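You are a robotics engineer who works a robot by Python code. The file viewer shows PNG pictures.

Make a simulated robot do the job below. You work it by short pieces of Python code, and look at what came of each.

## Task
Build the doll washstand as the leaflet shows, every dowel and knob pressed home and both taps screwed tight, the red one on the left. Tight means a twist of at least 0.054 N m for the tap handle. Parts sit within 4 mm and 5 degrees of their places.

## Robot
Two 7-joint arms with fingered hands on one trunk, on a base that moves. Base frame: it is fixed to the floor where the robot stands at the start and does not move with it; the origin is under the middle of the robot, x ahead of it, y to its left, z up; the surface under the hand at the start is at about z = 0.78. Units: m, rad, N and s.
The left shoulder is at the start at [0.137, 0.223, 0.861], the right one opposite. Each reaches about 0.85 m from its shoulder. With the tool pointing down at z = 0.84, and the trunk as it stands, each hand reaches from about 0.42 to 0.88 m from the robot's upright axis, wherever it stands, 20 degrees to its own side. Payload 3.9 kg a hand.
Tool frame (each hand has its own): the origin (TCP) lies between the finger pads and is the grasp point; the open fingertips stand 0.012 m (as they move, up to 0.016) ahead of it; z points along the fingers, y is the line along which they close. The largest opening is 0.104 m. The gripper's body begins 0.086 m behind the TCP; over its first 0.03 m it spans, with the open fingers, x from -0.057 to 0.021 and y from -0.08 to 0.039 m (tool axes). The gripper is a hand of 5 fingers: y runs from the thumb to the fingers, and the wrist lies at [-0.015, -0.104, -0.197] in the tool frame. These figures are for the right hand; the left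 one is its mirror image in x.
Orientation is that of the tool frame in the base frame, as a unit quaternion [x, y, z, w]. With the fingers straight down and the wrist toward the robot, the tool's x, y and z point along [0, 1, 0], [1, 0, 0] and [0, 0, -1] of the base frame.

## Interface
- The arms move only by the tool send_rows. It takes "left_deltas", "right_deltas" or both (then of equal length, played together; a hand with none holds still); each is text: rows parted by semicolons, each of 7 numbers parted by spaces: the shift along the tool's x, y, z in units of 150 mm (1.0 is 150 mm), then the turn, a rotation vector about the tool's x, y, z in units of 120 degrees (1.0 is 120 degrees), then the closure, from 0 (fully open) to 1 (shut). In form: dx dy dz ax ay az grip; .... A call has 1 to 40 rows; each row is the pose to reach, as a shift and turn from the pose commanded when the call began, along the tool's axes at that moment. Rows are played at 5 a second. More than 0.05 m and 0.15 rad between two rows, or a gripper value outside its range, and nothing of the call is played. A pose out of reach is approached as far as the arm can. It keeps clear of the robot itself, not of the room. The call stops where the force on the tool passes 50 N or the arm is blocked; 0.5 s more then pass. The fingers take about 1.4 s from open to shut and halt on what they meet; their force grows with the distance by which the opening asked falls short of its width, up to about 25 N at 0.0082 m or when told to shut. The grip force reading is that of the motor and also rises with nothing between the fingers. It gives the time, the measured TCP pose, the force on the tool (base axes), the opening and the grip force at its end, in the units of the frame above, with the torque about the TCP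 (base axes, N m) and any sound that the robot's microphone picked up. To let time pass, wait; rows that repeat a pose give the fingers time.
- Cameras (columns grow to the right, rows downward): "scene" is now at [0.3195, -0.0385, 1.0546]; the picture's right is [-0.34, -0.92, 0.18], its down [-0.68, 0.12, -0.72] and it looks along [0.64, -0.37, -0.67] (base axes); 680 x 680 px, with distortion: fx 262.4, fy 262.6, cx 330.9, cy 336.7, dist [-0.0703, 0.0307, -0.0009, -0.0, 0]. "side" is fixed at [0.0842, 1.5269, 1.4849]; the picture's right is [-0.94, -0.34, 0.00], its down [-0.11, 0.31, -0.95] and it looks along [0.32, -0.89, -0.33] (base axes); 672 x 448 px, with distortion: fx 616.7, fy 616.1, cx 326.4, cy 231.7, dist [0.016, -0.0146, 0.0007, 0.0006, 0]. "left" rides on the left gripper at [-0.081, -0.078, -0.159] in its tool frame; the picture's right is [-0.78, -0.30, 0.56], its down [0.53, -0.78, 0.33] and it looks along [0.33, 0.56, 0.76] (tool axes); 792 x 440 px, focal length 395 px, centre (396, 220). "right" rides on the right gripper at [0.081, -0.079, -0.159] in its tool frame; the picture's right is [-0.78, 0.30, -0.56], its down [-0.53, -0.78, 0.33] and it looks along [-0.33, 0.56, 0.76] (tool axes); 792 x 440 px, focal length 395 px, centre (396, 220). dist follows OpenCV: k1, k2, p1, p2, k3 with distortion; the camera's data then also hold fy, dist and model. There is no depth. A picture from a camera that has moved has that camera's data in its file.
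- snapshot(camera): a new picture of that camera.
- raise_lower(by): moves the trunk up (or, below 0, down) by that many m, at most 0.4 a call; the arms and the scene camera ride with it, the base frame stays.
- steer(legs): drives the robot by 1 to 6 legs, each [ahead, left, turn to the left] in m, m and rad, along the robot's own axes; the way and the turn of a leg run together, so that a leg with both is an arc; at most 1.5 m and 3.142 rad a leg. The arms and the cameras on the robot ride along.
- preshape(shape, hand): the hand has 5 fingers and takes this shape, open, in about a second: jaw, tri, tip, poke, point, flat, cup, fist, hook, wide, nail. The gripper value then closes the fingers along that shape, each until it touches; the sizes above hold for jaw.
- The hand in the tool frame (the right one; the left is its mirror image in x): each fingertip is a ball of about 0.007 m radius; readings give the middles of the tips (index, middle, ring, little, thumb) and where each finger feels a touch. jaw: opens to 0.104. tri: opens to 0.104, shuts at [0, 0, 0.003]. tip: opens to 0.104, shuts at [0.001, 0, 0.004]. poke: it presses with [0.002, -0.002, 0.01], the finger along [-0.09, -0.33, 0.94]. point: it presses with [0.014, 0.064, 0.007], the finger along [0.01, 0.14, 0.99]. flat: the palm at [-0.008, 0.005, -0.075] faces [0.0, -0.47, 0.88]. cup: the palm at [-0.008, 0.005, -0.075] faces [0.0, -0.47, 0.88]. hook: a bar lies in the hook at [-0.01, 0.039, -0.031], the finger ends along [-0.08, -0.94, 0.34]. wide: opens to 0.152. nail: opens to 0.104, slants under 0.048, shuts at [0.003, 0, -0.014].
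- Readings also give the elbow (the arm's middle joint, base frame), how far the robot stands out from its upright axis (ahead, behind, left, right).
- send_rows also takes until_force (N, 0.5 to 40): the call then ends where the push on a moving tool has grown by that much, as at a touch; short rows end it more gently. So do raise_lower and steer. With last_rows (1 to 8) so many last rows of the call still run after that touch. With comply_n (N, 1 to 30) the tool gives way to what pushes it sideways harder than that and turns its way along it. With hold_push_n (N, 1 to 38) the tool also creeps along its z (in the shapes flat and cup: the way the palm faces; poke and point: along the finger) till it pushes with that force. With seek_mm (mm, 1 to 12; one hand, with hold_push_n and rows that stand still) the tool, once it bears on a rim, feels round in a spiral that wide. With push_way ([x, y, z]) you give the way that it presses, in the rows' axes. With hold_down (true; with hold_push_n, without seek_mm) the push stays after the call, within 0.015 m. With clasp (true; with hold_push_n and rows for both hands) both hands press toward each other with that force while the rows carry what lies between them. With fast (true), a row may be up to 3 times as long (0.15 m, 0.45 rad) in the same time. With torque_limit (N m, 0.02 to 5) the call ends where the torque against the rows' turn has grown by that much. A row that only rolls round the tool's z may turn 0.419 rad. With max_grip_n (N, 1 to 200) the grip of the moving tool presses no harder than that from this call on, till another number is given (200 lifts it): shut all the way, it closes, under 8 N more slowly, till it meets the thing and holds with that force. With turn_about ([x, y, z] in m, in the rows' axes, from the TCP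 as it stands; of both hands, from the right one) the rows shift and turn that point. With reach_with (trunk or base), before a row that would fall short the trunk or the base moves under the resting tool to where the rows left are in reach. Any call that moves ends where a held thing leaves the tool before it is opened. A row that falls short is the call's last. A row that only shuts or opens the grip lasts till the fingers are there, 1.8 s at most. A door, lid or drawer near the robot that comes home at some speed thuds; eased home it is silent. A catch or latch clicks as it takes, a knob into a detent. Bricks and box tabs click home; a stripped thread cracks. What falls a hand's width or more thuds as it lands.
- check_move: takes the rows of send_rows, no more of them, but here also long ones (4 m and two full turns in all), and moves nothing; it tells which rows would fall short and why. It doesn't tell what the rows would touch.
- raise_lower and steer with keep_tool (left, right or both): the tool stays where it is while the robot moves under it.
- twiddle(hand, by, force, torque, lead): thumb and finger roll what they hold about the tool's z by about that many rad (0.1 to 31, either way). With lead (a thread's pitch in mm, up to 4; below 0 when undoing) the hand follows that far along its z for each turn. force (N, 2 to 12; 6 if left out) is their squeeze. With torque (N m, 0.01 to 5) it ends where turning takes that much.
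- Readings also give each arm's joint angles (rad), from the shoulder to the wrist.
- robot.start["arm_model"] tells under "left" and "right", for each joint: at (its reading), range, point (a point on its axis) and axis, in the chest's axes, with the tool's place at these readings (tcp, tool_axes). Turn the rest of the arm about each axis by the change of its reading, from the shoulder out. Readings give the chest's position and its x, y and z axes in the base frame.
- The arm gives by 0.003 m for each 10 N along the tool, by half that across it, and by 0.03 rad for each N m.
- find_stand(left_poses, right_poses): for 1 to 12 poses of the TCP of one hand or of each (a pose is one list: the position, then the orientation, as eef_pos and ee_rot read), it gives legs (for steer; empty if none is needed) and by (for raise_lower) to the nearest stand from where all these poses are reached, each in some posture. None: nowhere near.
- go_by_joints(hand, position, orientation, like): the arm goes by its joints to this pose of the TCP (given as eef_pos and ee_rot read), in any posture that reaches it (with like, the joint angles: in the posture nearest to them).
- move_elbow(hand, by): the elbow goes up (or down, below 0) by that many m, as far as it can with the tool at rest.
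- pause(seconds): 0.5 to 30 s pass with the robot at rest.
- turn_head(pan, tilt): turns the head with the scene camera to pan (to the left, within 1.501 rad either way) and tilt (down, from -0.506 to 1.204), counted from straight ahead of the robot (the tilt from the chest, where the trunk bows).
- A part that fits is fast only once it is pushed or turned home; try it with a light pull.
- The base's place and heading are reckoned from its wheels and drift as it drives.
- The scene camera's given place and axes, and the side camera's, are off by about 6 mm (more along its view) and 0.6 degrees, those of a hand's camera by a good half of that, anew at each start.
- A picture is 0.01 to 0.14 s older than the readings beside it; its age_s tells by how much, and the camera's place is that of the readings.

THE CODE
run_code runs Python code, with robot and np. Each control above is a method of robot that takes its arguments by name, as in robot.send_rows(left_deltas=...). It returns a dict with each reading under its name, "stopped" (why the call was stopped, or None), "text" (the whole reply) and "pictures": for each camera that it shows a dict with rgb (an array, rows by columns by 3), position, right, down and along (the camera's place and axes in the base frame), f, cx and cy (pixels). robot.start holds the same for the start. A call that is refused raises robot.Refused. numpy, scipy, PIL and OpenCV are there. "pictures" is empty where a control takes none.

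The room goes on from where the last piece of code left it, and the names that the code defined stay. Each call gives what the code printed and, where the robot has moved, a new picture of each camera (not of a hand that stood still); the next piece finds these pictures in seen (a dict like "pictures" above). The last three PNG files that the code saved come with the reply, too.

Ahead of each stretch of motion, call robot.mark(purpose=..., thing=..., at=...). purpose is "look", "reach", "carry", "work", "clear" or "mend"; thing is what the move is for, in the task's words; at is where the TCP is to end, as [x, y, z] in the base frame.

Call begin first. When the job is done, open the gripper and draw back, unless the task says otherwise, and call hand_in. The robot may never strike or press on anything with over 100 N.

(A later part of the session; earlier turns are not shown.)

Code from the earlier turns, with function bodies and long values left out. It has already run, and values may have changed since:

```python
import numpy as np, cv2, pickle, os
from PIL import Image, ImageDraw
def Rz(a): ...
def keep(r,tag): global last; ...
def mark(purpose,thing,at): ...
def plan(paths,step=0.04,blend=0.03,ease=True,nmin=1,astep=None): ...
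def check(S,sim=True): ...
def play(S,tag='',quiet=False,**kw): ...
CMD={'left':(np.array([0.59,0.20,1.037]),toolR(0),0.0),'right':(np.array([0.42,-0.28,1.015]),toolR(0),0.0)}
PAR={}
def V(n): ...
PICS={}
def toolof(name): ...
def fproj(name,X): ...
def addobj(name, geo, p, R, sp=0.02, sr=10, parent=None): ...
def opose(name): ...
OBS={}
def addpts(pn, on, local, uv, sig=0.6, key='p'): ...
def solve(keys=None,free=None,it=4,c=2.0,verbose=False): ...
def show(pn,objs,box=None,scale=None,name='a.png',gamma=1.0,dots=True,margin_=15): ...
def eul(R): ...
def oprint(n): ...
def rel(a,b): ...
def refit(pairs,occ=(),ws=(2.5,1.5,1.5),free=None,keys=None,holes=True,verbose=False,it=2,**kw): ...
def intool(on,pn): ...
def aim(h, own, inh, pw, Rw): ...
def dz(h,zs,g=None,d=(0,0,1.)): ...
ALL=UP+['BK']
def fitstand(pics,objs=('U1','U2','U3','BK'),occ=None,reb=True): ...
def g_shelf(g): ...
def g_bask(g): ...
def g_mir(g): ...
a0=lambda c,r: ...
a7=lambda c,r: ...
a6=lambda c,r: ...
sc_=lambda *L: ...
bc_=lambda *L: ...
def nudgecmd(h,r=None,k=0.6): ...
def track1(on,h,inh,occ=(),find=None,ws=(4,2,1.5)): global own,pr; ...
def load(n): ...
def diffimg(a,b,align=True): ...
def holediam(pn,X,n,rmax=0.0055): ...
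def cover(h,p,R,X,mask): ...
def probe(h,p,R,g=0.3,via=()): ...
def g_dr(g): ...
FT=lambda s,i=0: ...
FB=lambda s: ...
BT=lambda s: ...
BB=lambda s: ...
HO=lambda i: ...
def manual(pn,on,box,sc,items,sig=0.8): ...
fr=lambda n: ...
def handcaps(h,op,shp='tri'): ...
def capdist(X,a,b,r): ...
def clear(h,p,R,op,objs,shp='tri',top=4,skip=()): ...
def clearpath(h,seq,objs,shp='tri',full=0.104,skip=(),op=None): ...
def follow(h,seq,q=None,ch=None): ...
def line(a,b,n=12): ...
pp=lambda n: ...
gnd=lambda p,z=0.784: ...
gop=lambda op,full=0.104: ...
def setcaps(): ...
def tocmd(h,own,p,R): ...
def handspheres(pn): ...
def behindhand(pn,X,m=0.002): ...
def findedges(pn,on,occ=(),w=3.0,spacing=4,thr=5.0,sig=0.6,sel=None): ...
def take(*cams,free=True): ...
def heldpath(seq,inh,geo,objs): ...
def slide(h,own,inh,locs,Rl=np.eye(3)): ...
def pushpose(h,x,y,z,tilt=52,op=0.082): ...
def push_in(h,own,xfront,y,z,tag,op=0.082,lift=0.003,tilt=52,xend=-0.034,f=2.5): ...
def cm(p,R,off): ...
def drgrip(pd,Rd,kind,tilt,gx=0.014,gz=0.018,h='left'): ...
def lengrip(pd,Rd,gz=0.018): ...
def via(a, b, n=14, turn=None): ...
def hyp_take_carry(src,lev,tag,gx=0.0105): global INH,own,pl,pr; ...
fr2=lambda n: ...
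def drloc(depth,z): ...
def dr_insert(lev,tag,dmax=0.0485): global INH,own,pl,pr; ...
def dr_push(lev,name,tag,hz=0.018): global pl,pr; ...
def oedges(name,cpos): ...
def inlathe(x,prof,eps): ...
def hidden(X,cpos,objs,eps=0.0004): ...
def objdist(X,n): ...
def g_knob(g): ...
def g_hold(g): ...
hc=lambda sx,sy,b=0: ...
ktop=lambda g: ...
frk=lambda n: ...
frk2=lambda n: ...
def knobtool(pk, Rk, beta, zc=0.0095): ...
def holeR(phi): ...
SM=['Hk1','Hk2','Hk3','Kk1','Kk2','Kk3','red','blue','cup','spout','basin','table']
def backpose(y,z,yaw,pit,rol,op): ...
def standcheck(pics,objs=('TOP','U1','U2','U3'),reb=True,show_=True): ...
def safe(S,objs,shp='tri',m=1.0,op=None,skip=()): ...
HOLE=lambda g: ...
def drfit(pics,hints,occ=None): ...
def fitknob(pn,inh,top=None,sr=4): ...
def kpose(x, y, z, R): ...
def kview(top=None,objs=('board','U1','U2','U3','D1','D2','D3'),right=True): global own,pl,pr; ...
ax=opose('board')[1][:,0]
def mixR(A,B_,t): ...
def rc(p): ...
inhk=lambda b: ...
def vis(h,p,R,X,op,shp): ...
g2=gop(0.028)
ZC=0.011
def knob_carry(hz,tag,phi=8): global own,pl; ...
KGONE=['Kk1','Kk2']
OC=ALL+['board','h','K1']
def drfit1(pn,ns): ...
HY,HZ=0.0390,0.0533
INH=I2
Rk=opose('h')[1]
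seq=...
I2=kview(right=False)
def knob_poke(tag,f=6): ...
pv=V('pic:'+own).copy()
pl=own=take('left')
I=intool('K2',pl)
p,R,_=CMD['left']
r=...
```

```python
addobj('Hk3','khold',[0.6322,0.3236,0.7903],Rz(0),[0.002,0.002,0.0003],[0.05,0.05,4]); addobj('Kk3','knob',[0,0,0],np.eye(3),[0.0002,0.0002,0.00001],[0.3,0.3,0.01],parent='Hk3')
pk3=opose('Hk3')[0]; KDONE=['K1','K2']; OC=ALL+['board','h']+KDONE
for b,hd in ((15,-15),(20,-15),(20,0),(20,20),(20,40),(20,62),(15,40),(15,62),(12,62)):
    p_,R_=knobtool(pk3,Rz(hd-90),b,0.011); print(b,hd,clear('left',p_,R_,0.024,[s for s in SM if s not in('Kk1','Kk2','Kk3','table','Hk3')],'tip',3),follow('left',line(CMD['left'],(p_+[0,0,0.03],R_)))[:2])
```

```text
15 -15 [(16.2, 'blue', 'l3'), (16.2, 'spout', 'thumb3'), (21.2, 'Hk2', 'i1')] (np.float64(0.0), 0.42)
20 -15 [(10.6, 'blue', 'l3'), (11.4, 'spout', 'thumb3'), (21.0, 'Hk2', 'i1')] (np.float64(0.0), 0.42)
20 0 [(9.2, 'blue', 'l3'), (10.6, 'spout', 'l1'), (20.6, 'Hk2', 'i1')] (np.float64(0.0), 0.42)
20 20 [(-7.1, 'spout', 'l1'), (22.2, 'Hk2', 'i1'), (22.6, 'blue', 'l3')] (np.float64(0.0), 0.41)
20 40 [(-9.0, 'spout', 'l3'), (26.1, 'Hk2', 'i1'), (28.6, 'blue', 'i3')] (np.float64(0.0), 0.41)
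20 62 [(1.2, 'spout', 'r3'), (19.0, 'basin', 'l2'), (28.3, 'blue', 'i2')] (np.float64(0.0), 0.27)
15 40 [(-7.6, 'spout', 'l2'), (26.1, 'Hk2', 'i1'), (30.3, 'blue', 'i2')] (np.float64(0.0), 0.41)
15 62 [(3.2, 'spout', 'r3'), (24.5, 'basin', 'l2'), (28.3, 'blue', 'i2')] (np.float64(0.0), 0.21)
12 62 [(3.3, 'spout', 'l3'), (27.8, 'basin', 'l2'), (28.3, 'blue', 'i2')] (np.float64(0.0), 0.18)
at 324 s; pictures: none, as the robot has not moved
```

```python
a=CMD['left']; BETA,HD=15,-15; pg,Rg=knobtool(pk3,Rz(HD-90),BETA,ZC)
wps=[(a[0]-ax*0.022+[0,0.004,0.004],a[1],gop(0.004)),(np.array([0.53,0.11,0.885]),mixR(a[1],Rg,0.35),g2),(np.array([0.58,0.24,0.885]),mixR(a[1],Rg,0.8),g2),(pg+[-0.005,-0.015,0.055],Rg,g2),(pg+[0,0,0.026],Rg,g2)]
S=plan({'left':wps},step=0.035,blend=0.02)
if safe(S,ALL+['board']+[s for s in SM if s not in KGONE],'tip',m=6):
    mark('reach','knob',pg); r=play(S,'k3 hover'); print(r['left_fingertips'])
pl=own=take('left'); show(pl,['Hk1','Hk2','Hk3','Kk3'],name='a.png',gamma=0.8); show(pl,['Hk3','Kk3'],name='b.png',gamma=0.8,margin_=15)
```

```text
left clear [(18.6, 'TOP', 'i2', 22), (18.9, 'TOP', 'i2', 21), (18.9, 'TOP', 'i2', 23)]
left 23 rows; sim err 0.0001 margin 0.28 elbow zmin 0.94 q end [ 1.31  0.91 -1.    1.25  1.5  -1.06  0.02] elb [0.25 0.47 0.98]
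every row is in reach
t=329.1 stopped=None
  left [0.6355 0.3261 0.8324] yaw -15.16 z [-0.0681 -0.2482 -0.9663] F [-0.7  0.6 -0.9] M [-0.01 -0.    0.02] open 0.0259 gf 0.0 
     q [1.302, 0.909, -0.974, 1.26, 1.491, -1.079, 0.028] elb [0.255 0.469 0.985]
  | right_touch: [[0.0103, 0.0418, 0.0065], -, -, -, -]
  | left joints allow a turn about the tool's z of: [0.873, -2.269]
  meas-cmd left [0.9 1.2 2. ] [ 0.1   0.02 -0.16]
[[0.0003, 0.0209, 0.0039], [0.0075, -0.0043, -0.0476], [0.0247, -0.0067, -0.0556], [0.0361, -0.0089, -0.0618], [-0.0004, -0.0224, 0.0027]]
a.png box (315, 175, 465, 360) scale 5.405
b.png box (397, 290, 465, 360) scale 12.000
at 329 s; pictures: scene, left, side, a.png, b.png
```

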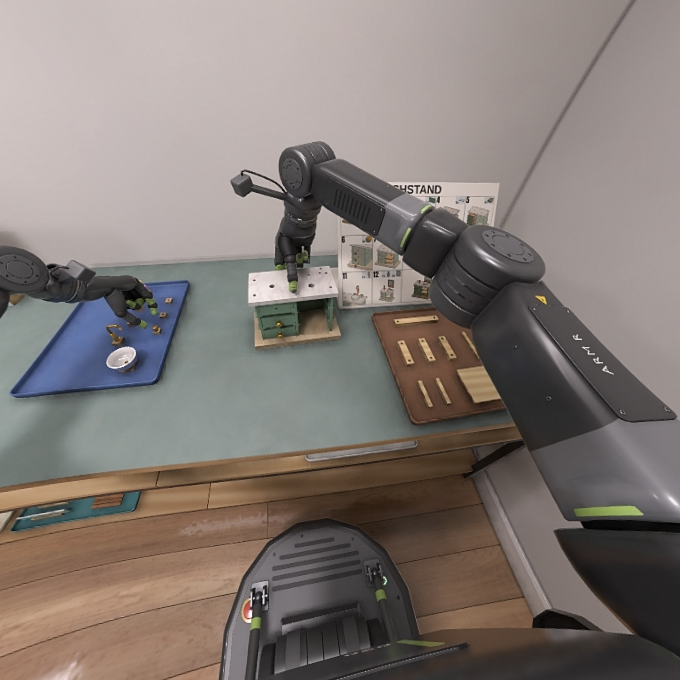

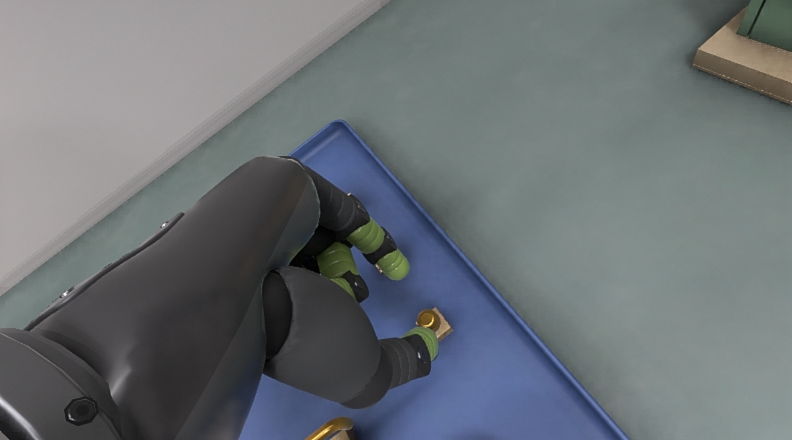

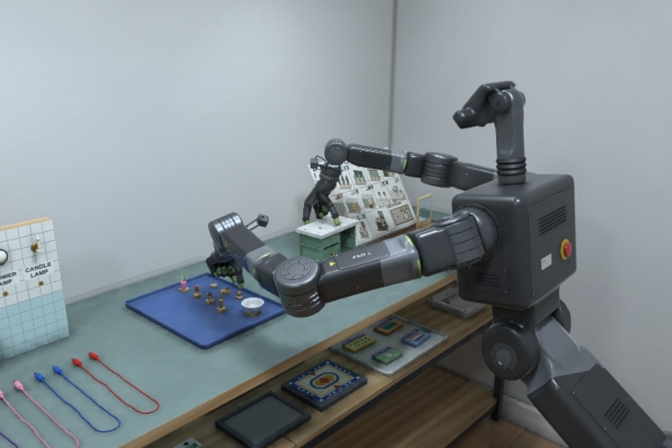

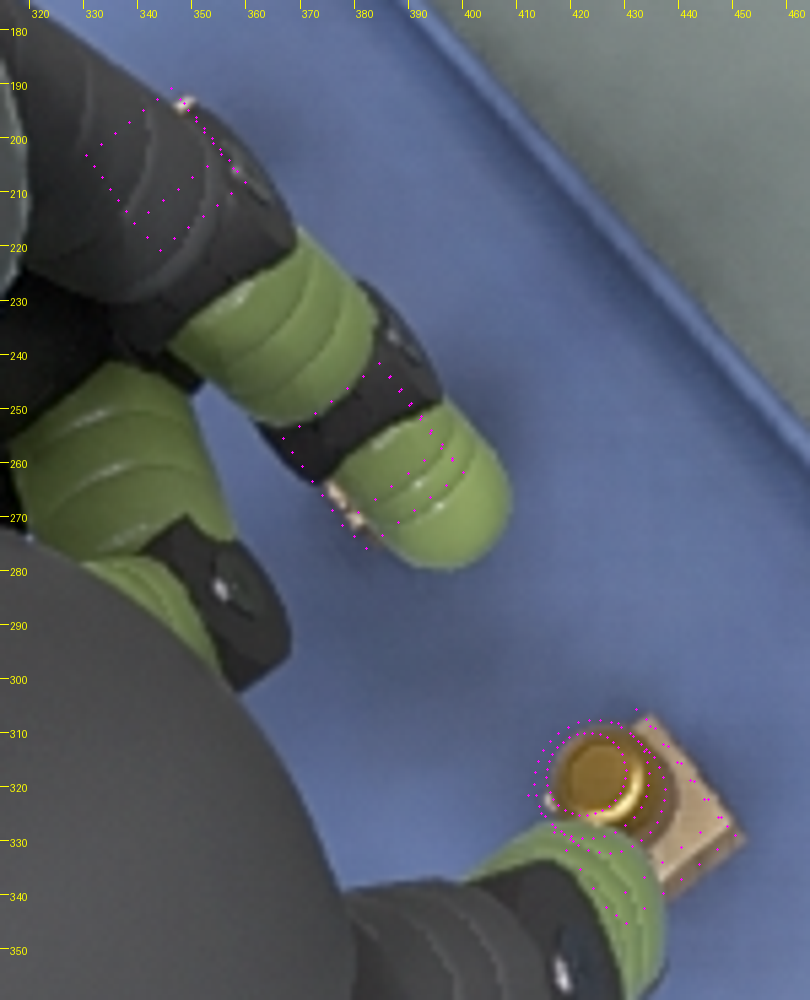

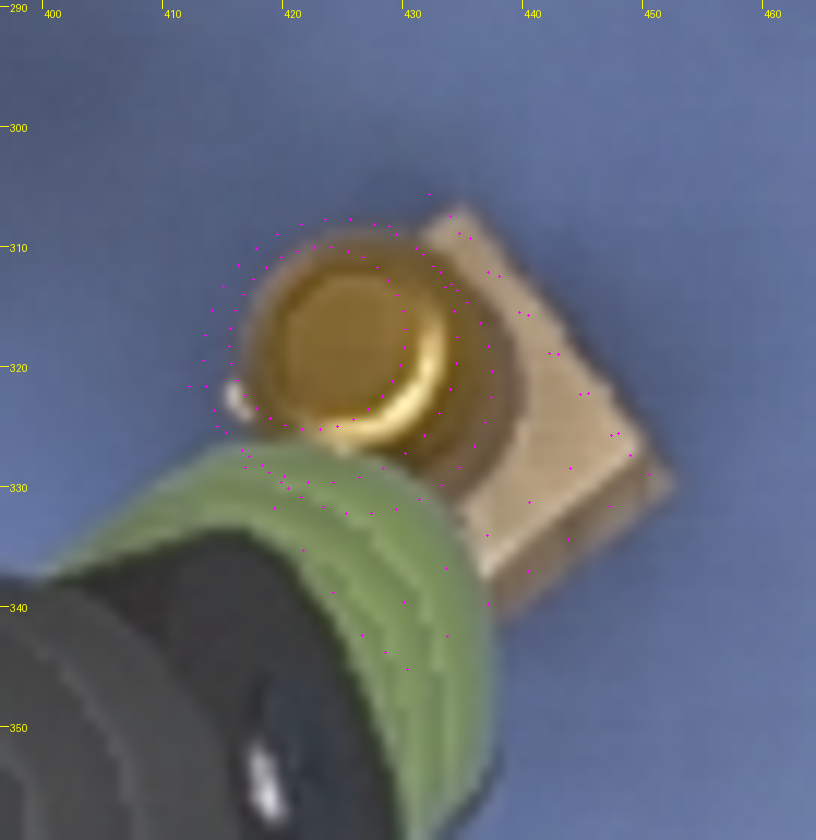

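```python
for k in [k for k in OBS if k[1] in('Hk3','Kk3')]: del OBS[k]
addpts(pl,'Hk3',lambda g:[hc(1,-1)(g),hc(-1,-1)(g),hc(1,1)(g)],[(434.8,306.5),(450.3,326.6),(414.7,322.5)],0.5); addpts(pl,'Kk3',lambda g:[ktop(g)],[(425.6,318.7)],0.4)
solve([(pl,'Hk3','p'),(pl,'Kk3','p')],free=['obj:Hk3','obj:Kk3'],verbose=True); oprint('Kk3')
pk=opose('Kk3')[0]; pg,Rg=knobtool(pk,Rz(HD-90),BETA,ZC-0.0005); pc,Rc=tocmd('left',own,pg,Rg); print((pc-CMD['left'][0])*1000)
S=plan({'left':[(pc+[0,0,0.013],Rc,gop(0.026)),(pc,Rc,gop(0.022))]},step=0.012,blend=0.01)
if check(S):
    mark('reach','knob',pg); r=play(S,'k3 down',until_force=4)
pl=own=take('left'); tp,tR=toolof(own); print((tp-pg)*1000)
show(pl,['Hk3','Kk3'],name='b.png',gamma=0.8,margin_=30); print(r['left_fingertips']); print(intool('Kk3',pl)[0]*1000+intool('Kk3',pl)[1][:,2]*11)
```

```text
('L163', 'Hk3', 'p') 6 med 0.06 px, >1px: 0
('L163', 'Kk3', 'p') 2 med 0.04 px, >1px: 0
Kk3 [630.8 322.7 790.3] rpy [-0.01 -0.01  0.11] sd [0.17 0.16 0.01] [0.29 0.29 0.01]
[ -1.787   -1.1837 -27.7331]
left 4 rows; sim err 0.0001 margin 0.95 elbow zmin 0.97 q end [ 1.25  0.9  -0.98  1.25  1.48 -1.01  0.01] elb [0.25 0.47 0.97]
every row is in reach
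t=331.3 stopped=None
  left [0.6329 0.3257 0.8062] yaw -14.97 z [-0.069  -0.2468 -0.9666] F [0.3 0.4 0.9] M [0.01 0.03 0.01] open 0.0253 gf 0.0 
     q [1.248, 0.906, -0.974, 1.258, 1.482, -1.03, 0.014] elb [0.248 0.47  0.969]
  | left joints allow a turn about the tool's z of: [0.873, -2.269]
  meas-cmd left [0.  1.9 3.5] [ 0.23  0.21 -0.04]
[-0.2132  0.9285  0.669 ]
b.png box (366, 259, 469, 362) scale 9.709
[[-0.0016, 0.0179, 0.0025], [0.0075, -0.0043, -0.0476], [0.0247, -0.0067, -0.0556], [0.0361, -0.0089, -0.0618], [0.0, -0.0194, 0.0033]]
[-1.7705 -1.5515  3.8816]
at 331 s; pictures: scene, left, side, b.png
```

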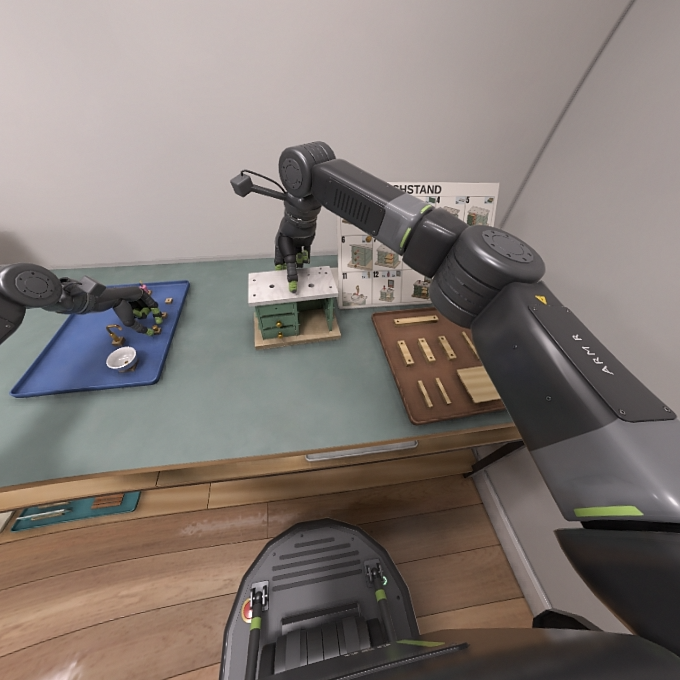

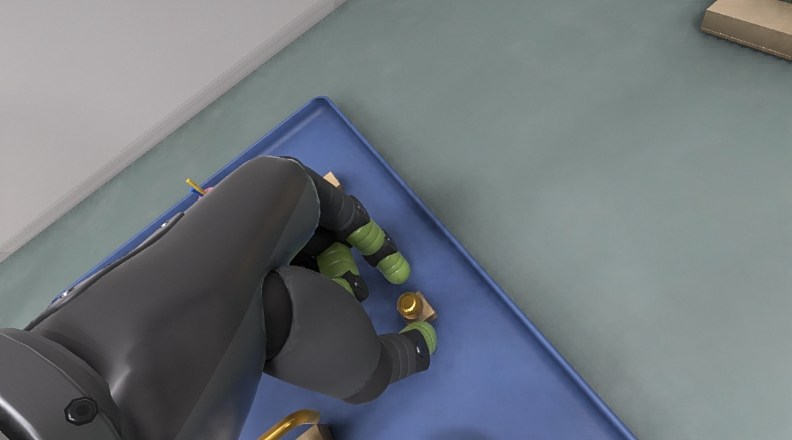

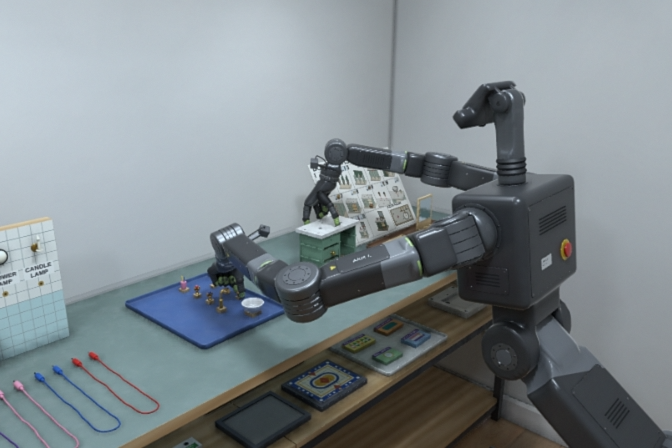

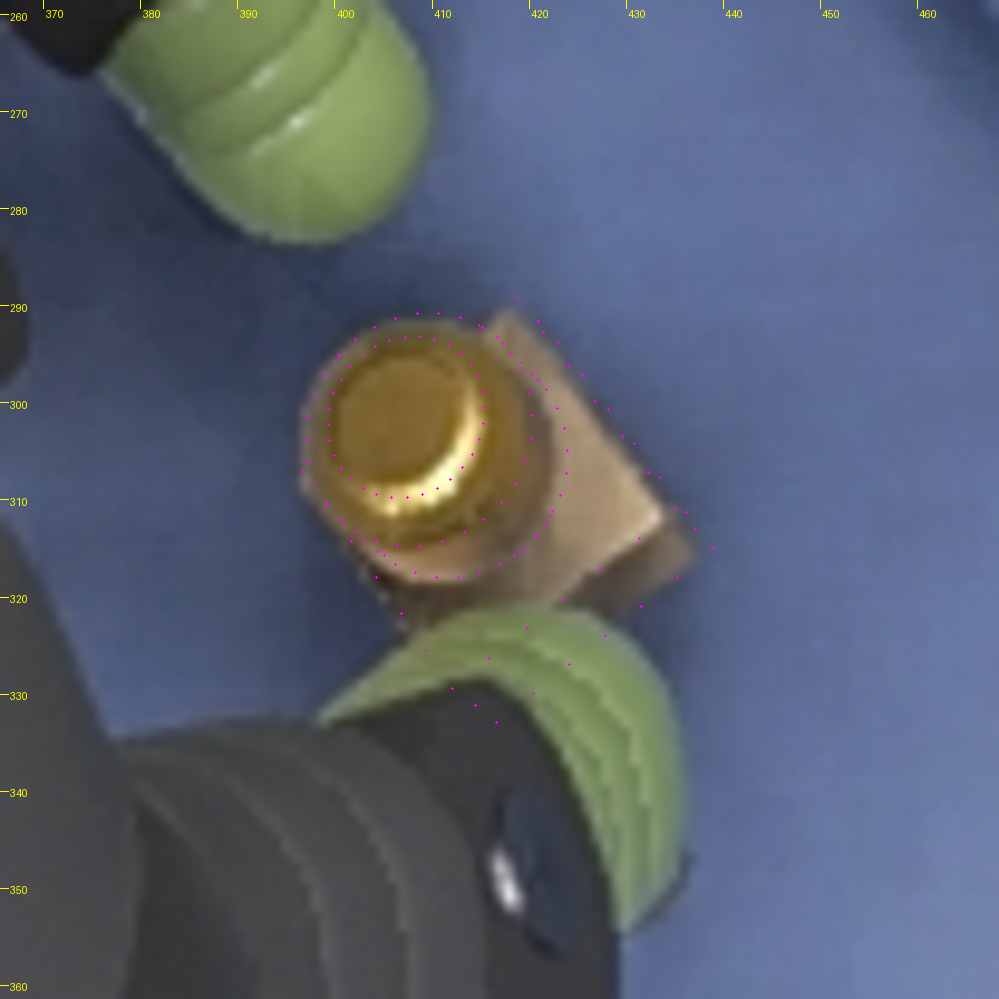

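```python
p,R,g_=CMD['left']
r=play({'left':[(p,R,1.0)]},'k3 pinch',max_grip_n=7); print(r['left_fingertips'])
pl=own=take('left'); I0=intool('Kk3',pl); print(I0[0]*1000)
if r.get('left_touch') and r['left_touch'][0] and r['left_touch'][4]:
    mark('carry','knob',p+[0,0,0.03]); r=play(dz('left',[0.003,0.008,0.016,0.028]),'k3 lift',quiet=True); print(r['left_fingertips'],r.get('left_touch'))
    Rin=Rg.T@Rz(HD-90); INH=(I0[0]+[0.0006,0.0005,0],Rin); KGONE=['Kk1','Kk2','Kk3']
    if r.get('left_touch') and r['left_touch'][0] and r['left_touch'][4]: knob_carry(0.0917,'k3 carry',phi=6); print(last['right_contact_force'])
```

```text
t=332.6 stopped=None
  left [0.6329 0.3259 0.8061] yaw -14.97 z [-0.069  -0.2468 -0.9666] F [-0.5 -0.9  0. ] M [0.01 0.01 0.04] open 0.0129 gf 6.9 
     q [1.248, 0.906, -0.974, 1.258, 1.482, -1.03, 0.014] elb [0.248 0.47  0.969]
  | left_mean force: [0.06, 0.18, 0.1]
  | left_touch: [[-0.0009, 0.007, 0.0031], -, -, -, [-0.0003, -0.0042, 0.0027]]
  | right_mean force: [-0.19, 0.06, 0.05]
  | left joints allow a turn about the tool's z of: [0.873, -2.269]
  meas-cmd left [0.1 2.2 3.4] [ 0.23  0.21 -0.04]
[[-0.0008, 0.0115, 0.0032], [0.0076, -0.0047, -0.0489], [0.0246, -0.007, -0.0574], [0.0363, -0.0086, -0.0638], [0.0002, -0.0099, 0.002]]
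[ 0.9268 -1.5015 14.4694]
[[-0.0008, 0.0115, 0.0032], [0.0084, -0.003, -0.0595], [0.0252, -0.0052, -0.065], [0.0368, -0.0062, -0.07], [0.0005, -0.0099, 0.0031]] [[-0.001, 0.0066, 0.0033], None, None, None, [-0.0005, -0.0053, 0.0037]]
left clear [(14.5, 'TOP', 'i1', 42), (14.6, 'TOP', 'i2', 40), (14.7, 'TOP', 'i1', 41)]
left 19 rows; sim err 0.0001 margin 0.25 elbow zmin 0.93 q end [ 1.21  0.65 -1.35  2.17  0.06 -0.95 -0.32] elb [0.29 0.41 0.93]
every row is in reach
t=338.8 stopped=None
  left [0.5403 0.0248 0.8884] yaw -86.84 z [ 0.9632  0.0796 -0.2566] F [-0.9 -0.2  0.1] M [0.01 0.   0.  ] open 0.0114 gf 6.9 
     q [1.225, 0.66, -1.358, 2.189, 0.058, -0.956, -0.304] elb [0.293 0.406 0.933]
  | left_touch: [[-0.0013, 0.0074, 0.0039], -, -, -, [-0.0001, -0.0052, 0.0039]]
  | left joints allow a turn about the tool's z of: [3.316, -2.094]
  meas-cmd left [0.8 0.3 0.7] [-0.14 -0.08  0.03]
[[-0.0008, 0.0115, 0.0032], [0.0084, -0.003, -0.0595], [0.0252, -0.0052, -0.065], [0.0368, -0.0062, -0.07], [0.0005, -0.0099, 0.0031]]
('L166', 'board', 'e') 218 med 0.37 px, >1px: 43
('L166', 'U1', 'e') 152 med 0.25 px, >1px: 15
('L166', 'U2', 'e') 98 med 0.21 px, >1px: 4
('L166', 'U3', 'e') 217 med 0.51 px, >1px: 15
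('L166', 'TOP', 'e') 39 med 0.72 px, >1px: 12
[-0.0008 -0.0002 -0.0006  0.0001  0.0018  0.0009]
a.png box (230, 120, 560, 440) scale 3.125
[-0.1, 0.1, 1.2]
at 339 s; pictures: scene, left, side, a.png, b.png
```

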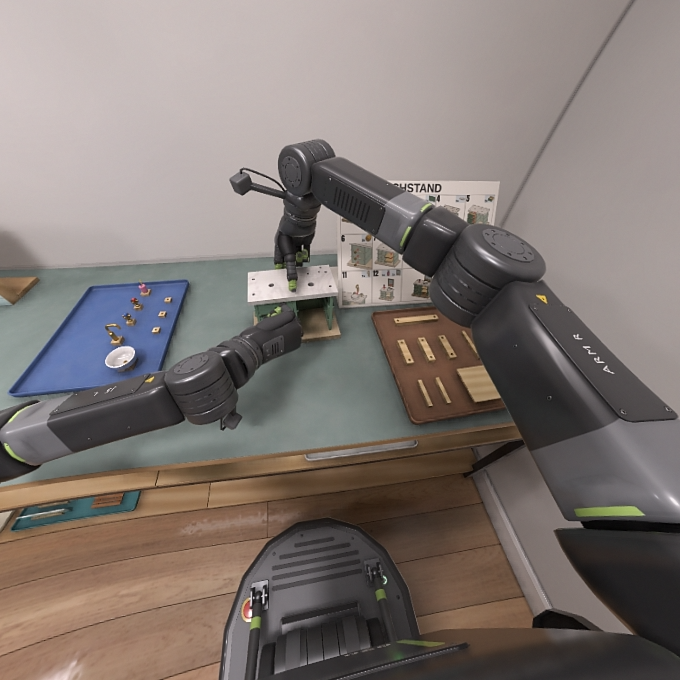

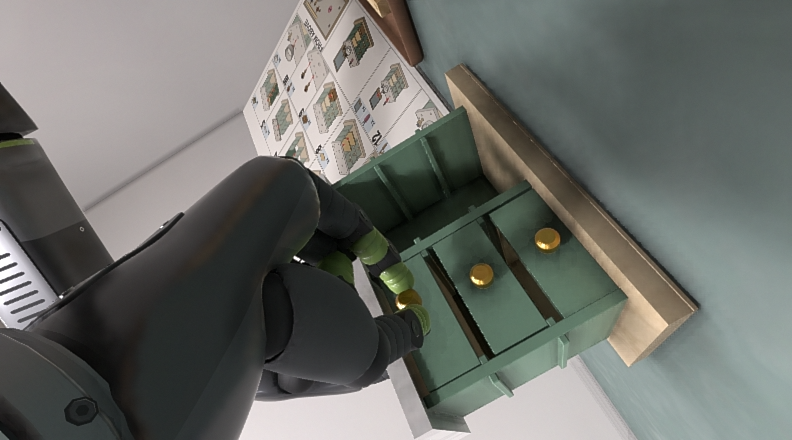

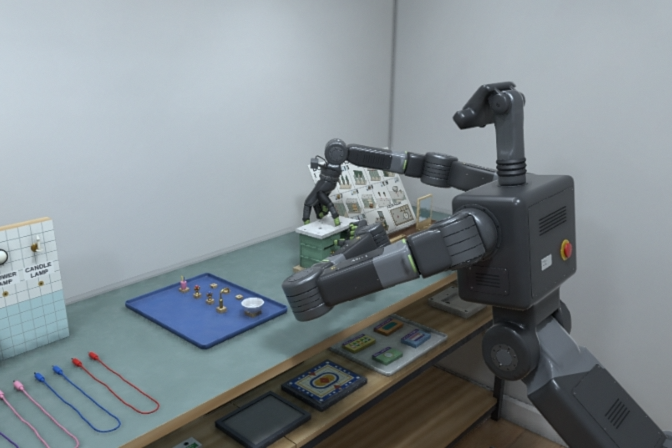

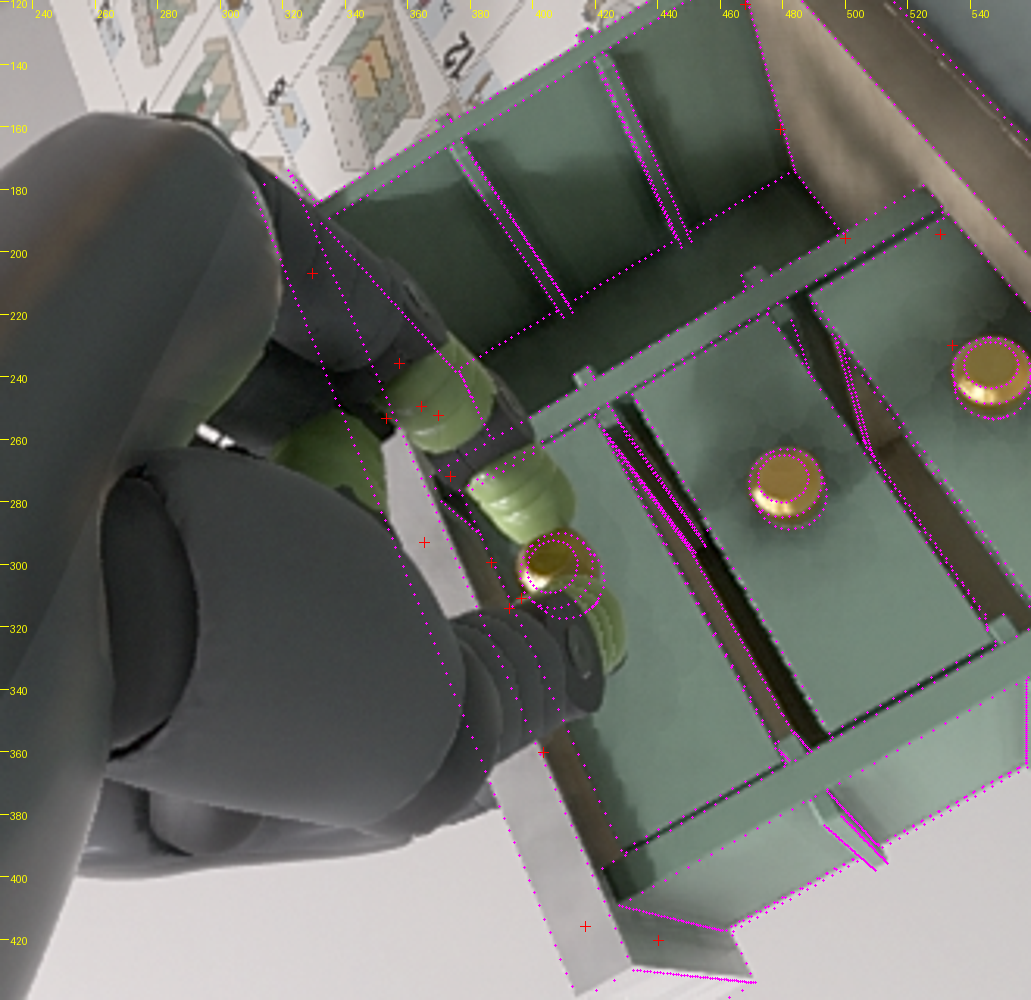

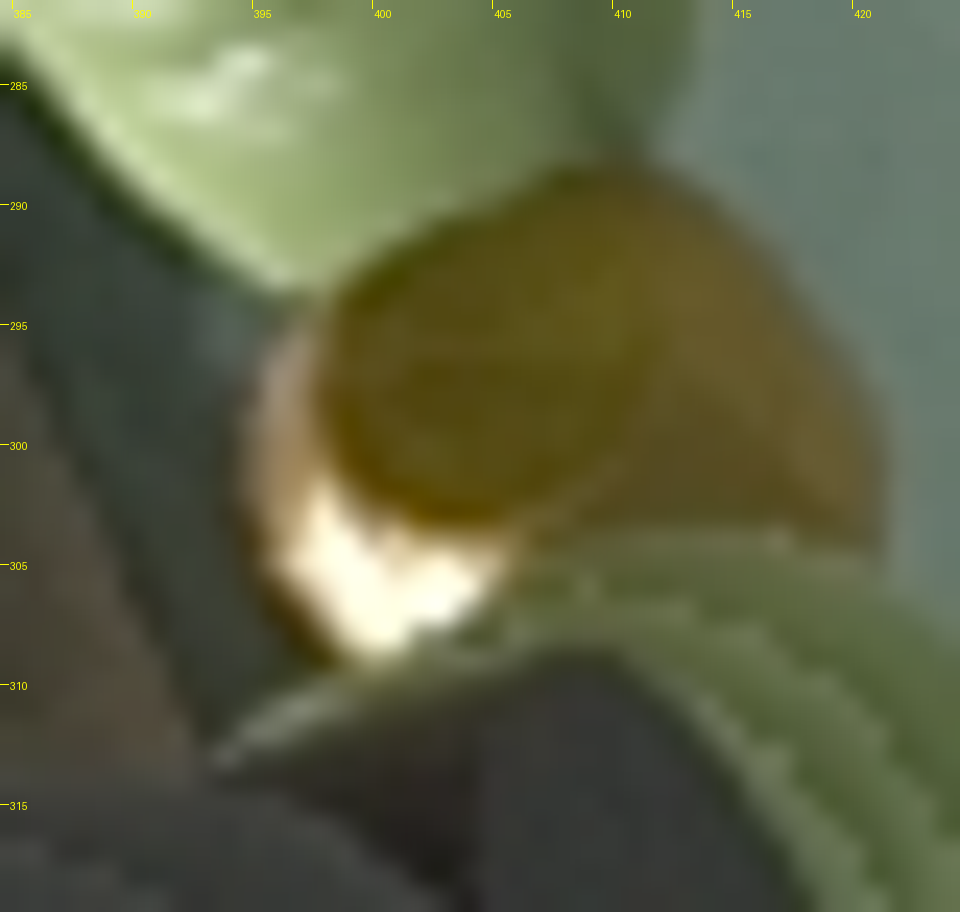

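```python
def fitknob(pn,inh,top=None,sr=4):
    for k in [k for k in OBS if k[1]=='h']: del OBS[k]
    tp,tR=toolof(pn); addobj('h','knob',tp+tR@inh[0],tR@inh[1],[0.0004,0.002,0.002],[0.01,sr,sr])
    if top is not None: addpts(pn,'h',lambda g:[ktop(g)],[top],0.4); solve([(pn,'h','p')],free=['obj:h'])
    hs=PICS[pn].pop('hands'); p,R=opose('h')
    def sel(x):
        uv=fproj(pn,x@R.T+p); return (uv[:,1]<302.5+np.maximum(0,404-uv[:,0])*0.8)&(uv[:,1]>295.5-(uv[:,0]-397)*0.62)&(x[:,2]>0.004)
    refit([(pn,'h')],occ=['h'],ws=(1.5,1.2,1.0),free=['obj:h'],spacing=1.5,sel=sel,verbose=True,thr=4)
    PICS[pn]['hands']=hs; oprint('h'); p,R=rel('h','board'); print('peg tip',np.round((p+R@[0,0,-0.005])*1000,2),'axis',np.round(-R[:,2],3))
    return intool('h',pn)
drfit1(pl,['D2','D3'])
I2=fitknob(pl,INH,(405,297.3),sr=3); print(I2[0]*1000,eul(Rin.T@I2[1]),(I2[0]+I2[1][:,2]*0.0115)*1000)
PAR['obj:K2']['s'][:3]=[0.0003,0.002,0.002]; refit([(pl,'K2')],occ=['K2'],ws=(1.5,1.2,1.0),free=['obj:K2'],spacing=1.5,verbose=True,thr=4); print(rel('K2','board')[0]*1000,rel('K2','board')[1][:,2])
im=show(pl,['h'],box=(385,282,425,320),scale=24,name='b.png',gamma=0.7); d=ImageDraw.Draw(im)
for q in OBS[(pl,'h','e')]['x']: x,y=(q-[385,282]+0.5)*24; d.ellipse([x-3,y-3,x+3,y+3],fill=(0,255,255))
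im.save('b.png')
show(pl,['D1','D2','D3','U2','U3','TOP'],box=(360,200,580,440),name='a.png',gamma=0.7)
```

```text
('L166', 'D2', 'e') 89 med 0.21 px, >1px: 4
('L166', 'D3', 'e') 56 med 0.07 px, >1px: 1
('L166', 'D2', 'e') 89 med 0.23 px, >1px: 3
('L166', 'D3', 'e') 56 med 0.07 px, >1px: 1
D2 [-40.43  39.16  38.67] [0.03 0.02 0.22] hole [-40.42  39.15  53.53]
D3 [-39.    39.06  76.61] [-0.07 -0.03 -0.09] hole [-39.01  39.08  91.47]
('L166', 'h', 'p') 2 med 0.18 px, >1px: 0
('L166', 'h', 'e') 29 med 0.25 px, >1px: 1
h [553.7  25.7 884.8] rpy [-103.96   84.02   81.61] sd [0.39 0.51 0.27] [0.01 1.39 2.36]
peg tip [-51.03  38.41  91.64] axis [0.999 0.041 0.025]
[ 1.6606  0.2947 14.4538] [-2.43  1.33  0.07] [-1.5697  0.7836  3.4276]
('L166', 'K2', 'e') 63 med 0.22 px, >1px: 1
[-38.7278  38.2121  52.8336] [-0.9994  0.0271  0.0217]
b.png box (385, 282, 425, 320) scale 24.000
a.png box (360, 200, 580, 440) scale 4.167
at 339 s; pictures: b.png, a.png
```

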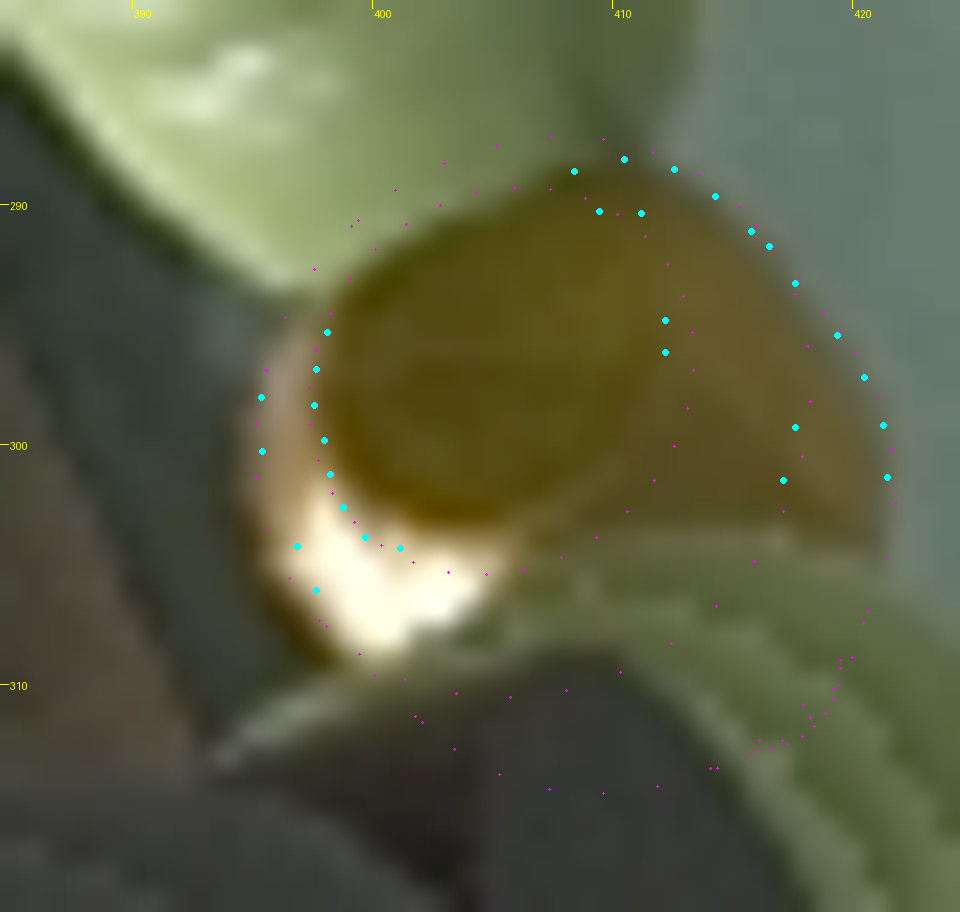

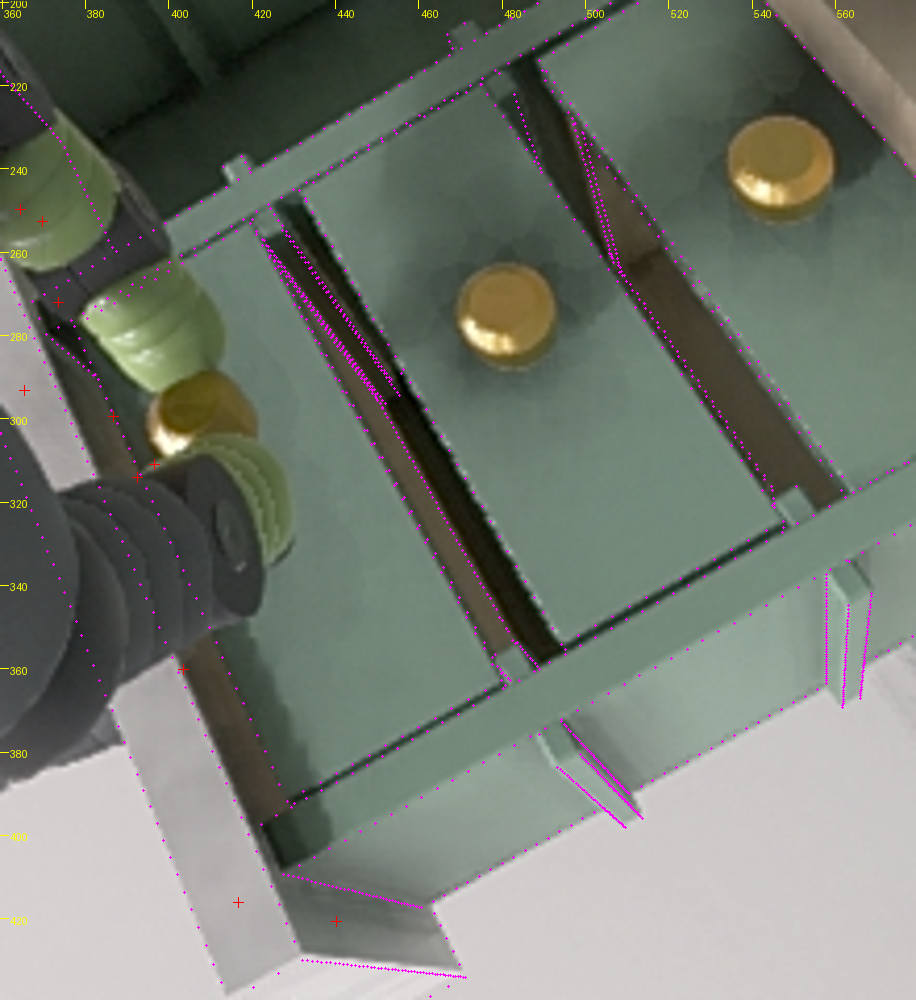

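```python
INH=I2; Rk=mixR(opose('h')[1],holeR(6),0.6); HY,HZ=0.0390,0.0915
seq=[(*aim('left',own,INH,*kpose(x,HY,HZ,Rk)),1.0) for x in (-0.0475,-0.0445,-0.0428)]
p,R,g_=CMD['right']; sr_=[(p-ax*x,R,g_) for x in (0.0006,0.0011,0.0015)]
mark('carry','knob',seq[-1][0]); r=play({'left':seq,'right':sr_},'k3 near',until_force=4)
I2=kview((405,297.3),right=False)
```

```text
t=339.9 stopped=None
  left [0.5482 0.026  0.8874] yaw -88.21 z [ 0.9609  0.06   -0.2705] F [ 0.4 -0.1  0.5] M [-0.04  0.01  0.03] open 0.0114 gf 7.6 
     q [1.25, 0.675, -1.36, 2.159, 0.115, -0.899, -0.325] elb [0.295 0.409 0.938]
  right [ 0.6218 -0.0016  0.908 ] yaw 13.04 z [-0.4438  0.0739 -0.8931] F [ 0.5  0.3 -0.3] M [ 0.02 -0.07 -0.02] open 0.081 gf 0.1 
     q [1.782, 0.099, -1.398, 0.836, 1.504, -1.482, 0.597] elb [ 0.382 -0.238  1.078]
  | left_touch: [[-0.0018, 0.0069, 0.0035], -, -, -, [-0.0004, -0.0051, 0.0029]]
  | right_touch: [[0.0093, 0.0427, 0.0061], -, -, -, -]
  | left joints allow a turn about the tool's z of: [3.316, -2.094]
  | right joints allow a turn about the tool's z of: [0.698, -0.873]
  meas-cmd left [ 0.5 -0.1 -0.4] [ 0.2  -0.11  0.18]
  meas-cmd right [ 2.7 -1.9 -0.4] [-0.03 -0.15 -0.33]
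[-0.0001 -0.0001 -0.0013 -0.      0.0008 -0.0006]
('L167', 'h', 'p') 2 med 0.17 px, >1px: 0
('L167', 'h', 'e') 29 med 0.27 px, >1px: 0
h [562.6  27.  883.7] rpy [-95.69  83.86  89.26] sd [0.39 0.42 0.25] [0.01 1.25 1.77]
peg tip [-42.08  39.2   90.44] axis [0.999 0.031 0.011]
[ 1.7163  0.2369 14.5548] [-3.27  1.16  0.06]
a.png box (280, 220, 500, 440) scale 4.545
at 340 s; pictures: scene, left, side, a.png
```

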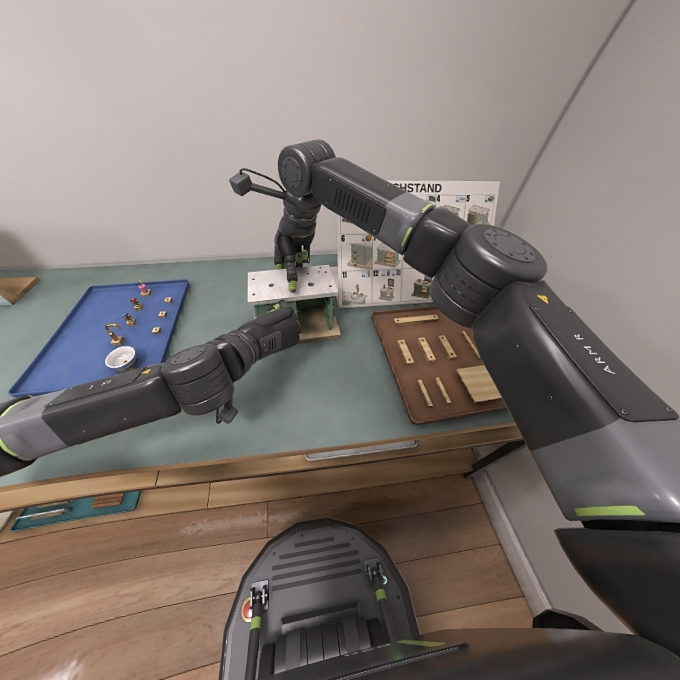

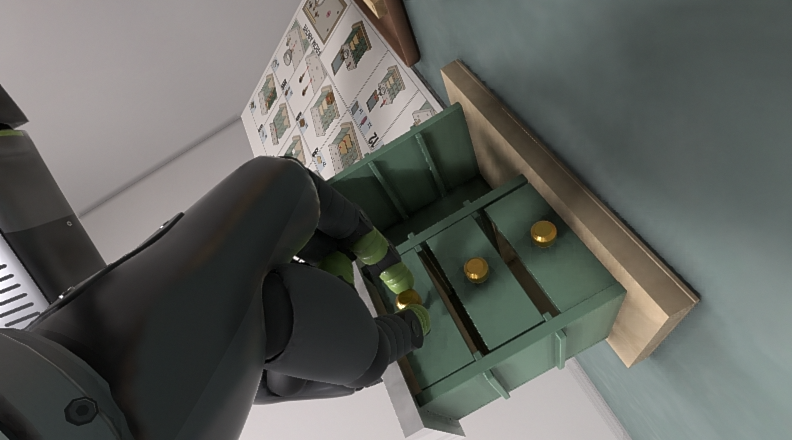

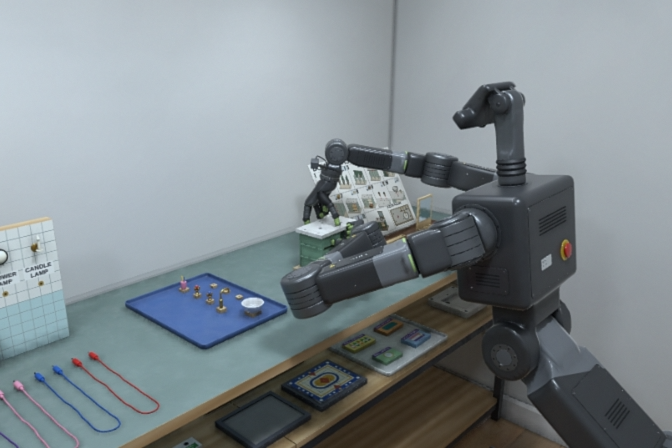

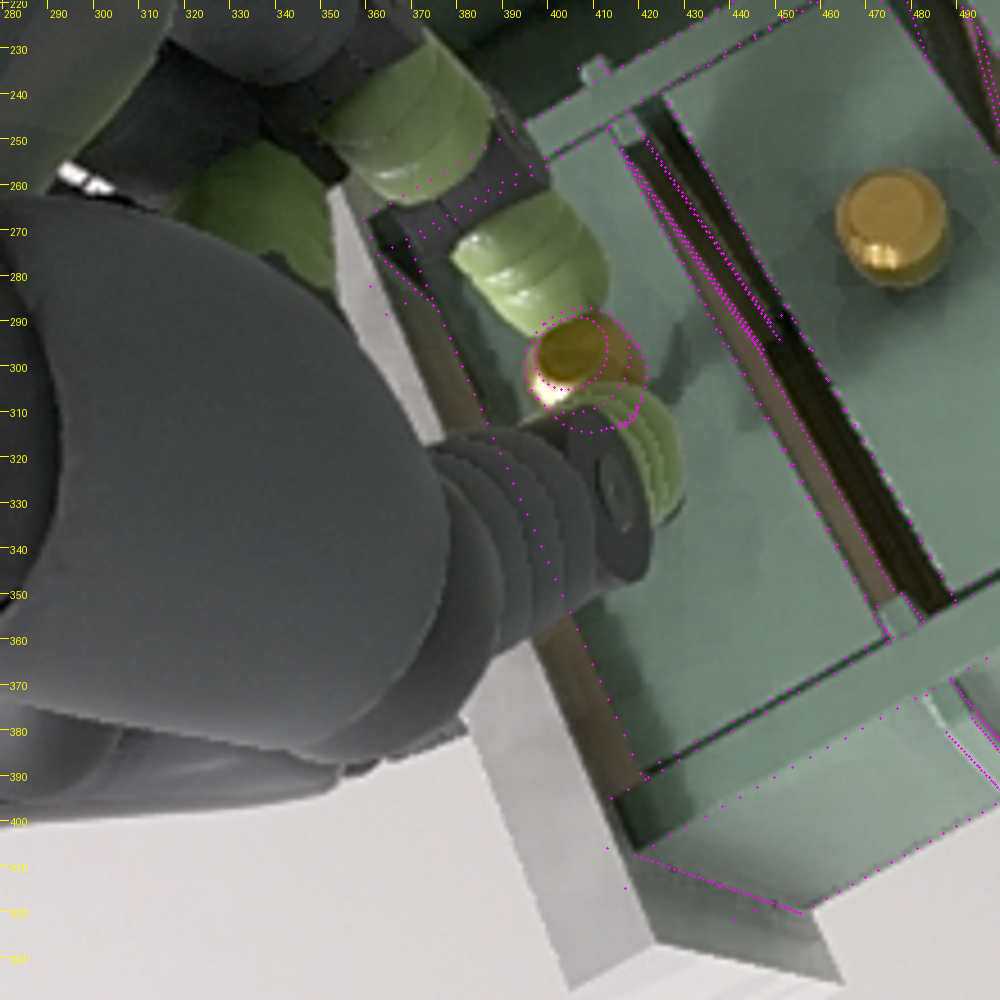

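```python
INH=I2; Rk=opose('h')[1]
xs=(-0.0415,-0.0402,-0.0388,-0.0373,-0.0358,-0.0343,-0.033,-0.032,-0.031,-0.030,-0.029,-0.028)
seq=[(*aim('left',own,INH,*kpose(x,HY,HZ+0.0001,Rk)),1.0) for x in xs]
p,R,g_=CMD['right']; sr_=[(p-ax*x,R,g_) for x in (0.0002,0.0004,0.0006,0.0008,0.001,0.0012,0.0015,0.002,0.0025,0.003,0.0035,0.004)]
mark('work','knob',seq[5][0]); r=play({'left':seq,'right':sr_},'k3 in',until_force=6,max_grip_n=10); print(r['left_fingertips'])
I2=kview(right=False)
```

```text
t=342.8 stopped=stopped in row 12 (left hand): the force on the tool changed by as much as was asked; the commanded pose now lies on the row's line, as far along as the tool got
  left [0.5572 0.0265 0.8883] yaw -88.21 z [ 0.9601  0.0601 -0.2731] F [-2.7  0.  -0.8] M [-0.01 -0.03 -0.03] open 0.0119 gf 10.5 
     q [1.26, 0.67, -1.356, 2.131, 0.131, -0.878, -0.335] elb [0.298 0.409 0.94 ]
  right [ 0.6217 -0.002   0.9083] yaw 12.52 z [-0.4362  0.0734 -0.8969] F [ 5.1  0.7 -1.1] M [-0.01 -0.06 -0.04] open 0.0815 gf 0.1 
     q [1.782, 0.106, -1.398, 0.852, 1.497, -1.478, 0.611] elb [ 0.381 -0.24   1.078]
  | left_touch: [[-0.0015, 0.0074, 0.0027], -, -, -, [-0.0007, -0.0043, 0.0031]]
  | right_touch: [[0.0106, 0.0427, 0.0061], [-0.0078, 0.0412, 0.0069], -, -, -]
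  | left joints allow a turn about the tool's z of: [3.316, -1.92]
  | right joints allow a turn about the tool's z of: [0.698, -0.873]
  | heard: snap
  | stopped in row 12 (left hand): the force on the tool changed by as much as was asked; the commanded pose now lies on the row's line, as far along as the tool got
  meas-cmd left [0. 0. 0.] [0. 0. 0.]
  meas-cmd right [0. 0. 0.] [0. 0. 0.]
[[-0.0015, 0.0116, 0.0028], [0.0084, -0.003, -0.0595], [0.0252, -0.0052, -0.065], [0.0368, -0.0062, -0.07], [-0.0014, -0.0099, 0.0019]]
[-0.0004  0.     -0.001  -0.0022  0.0006 -0.0018]
('L168', 'h', 'e') 34 med 0.32 px, >1px: 1
h [571.2  27.2 884.4] rpy [-86.32  83.84  99.67] sd [0.39 0.43 0.25] [0.01 1.21 1.77]
peg tip [-33.48  39.04  91.1 ] axis [ 0.999  0.05  -0.007]
[ 1.3208  0.1632 14.7792] [-4.27  0.12  0.04]
a.png box (280, 220, 500, 440) scale 4.545
at 343 s; pictures: scene, left, side, a.png
```

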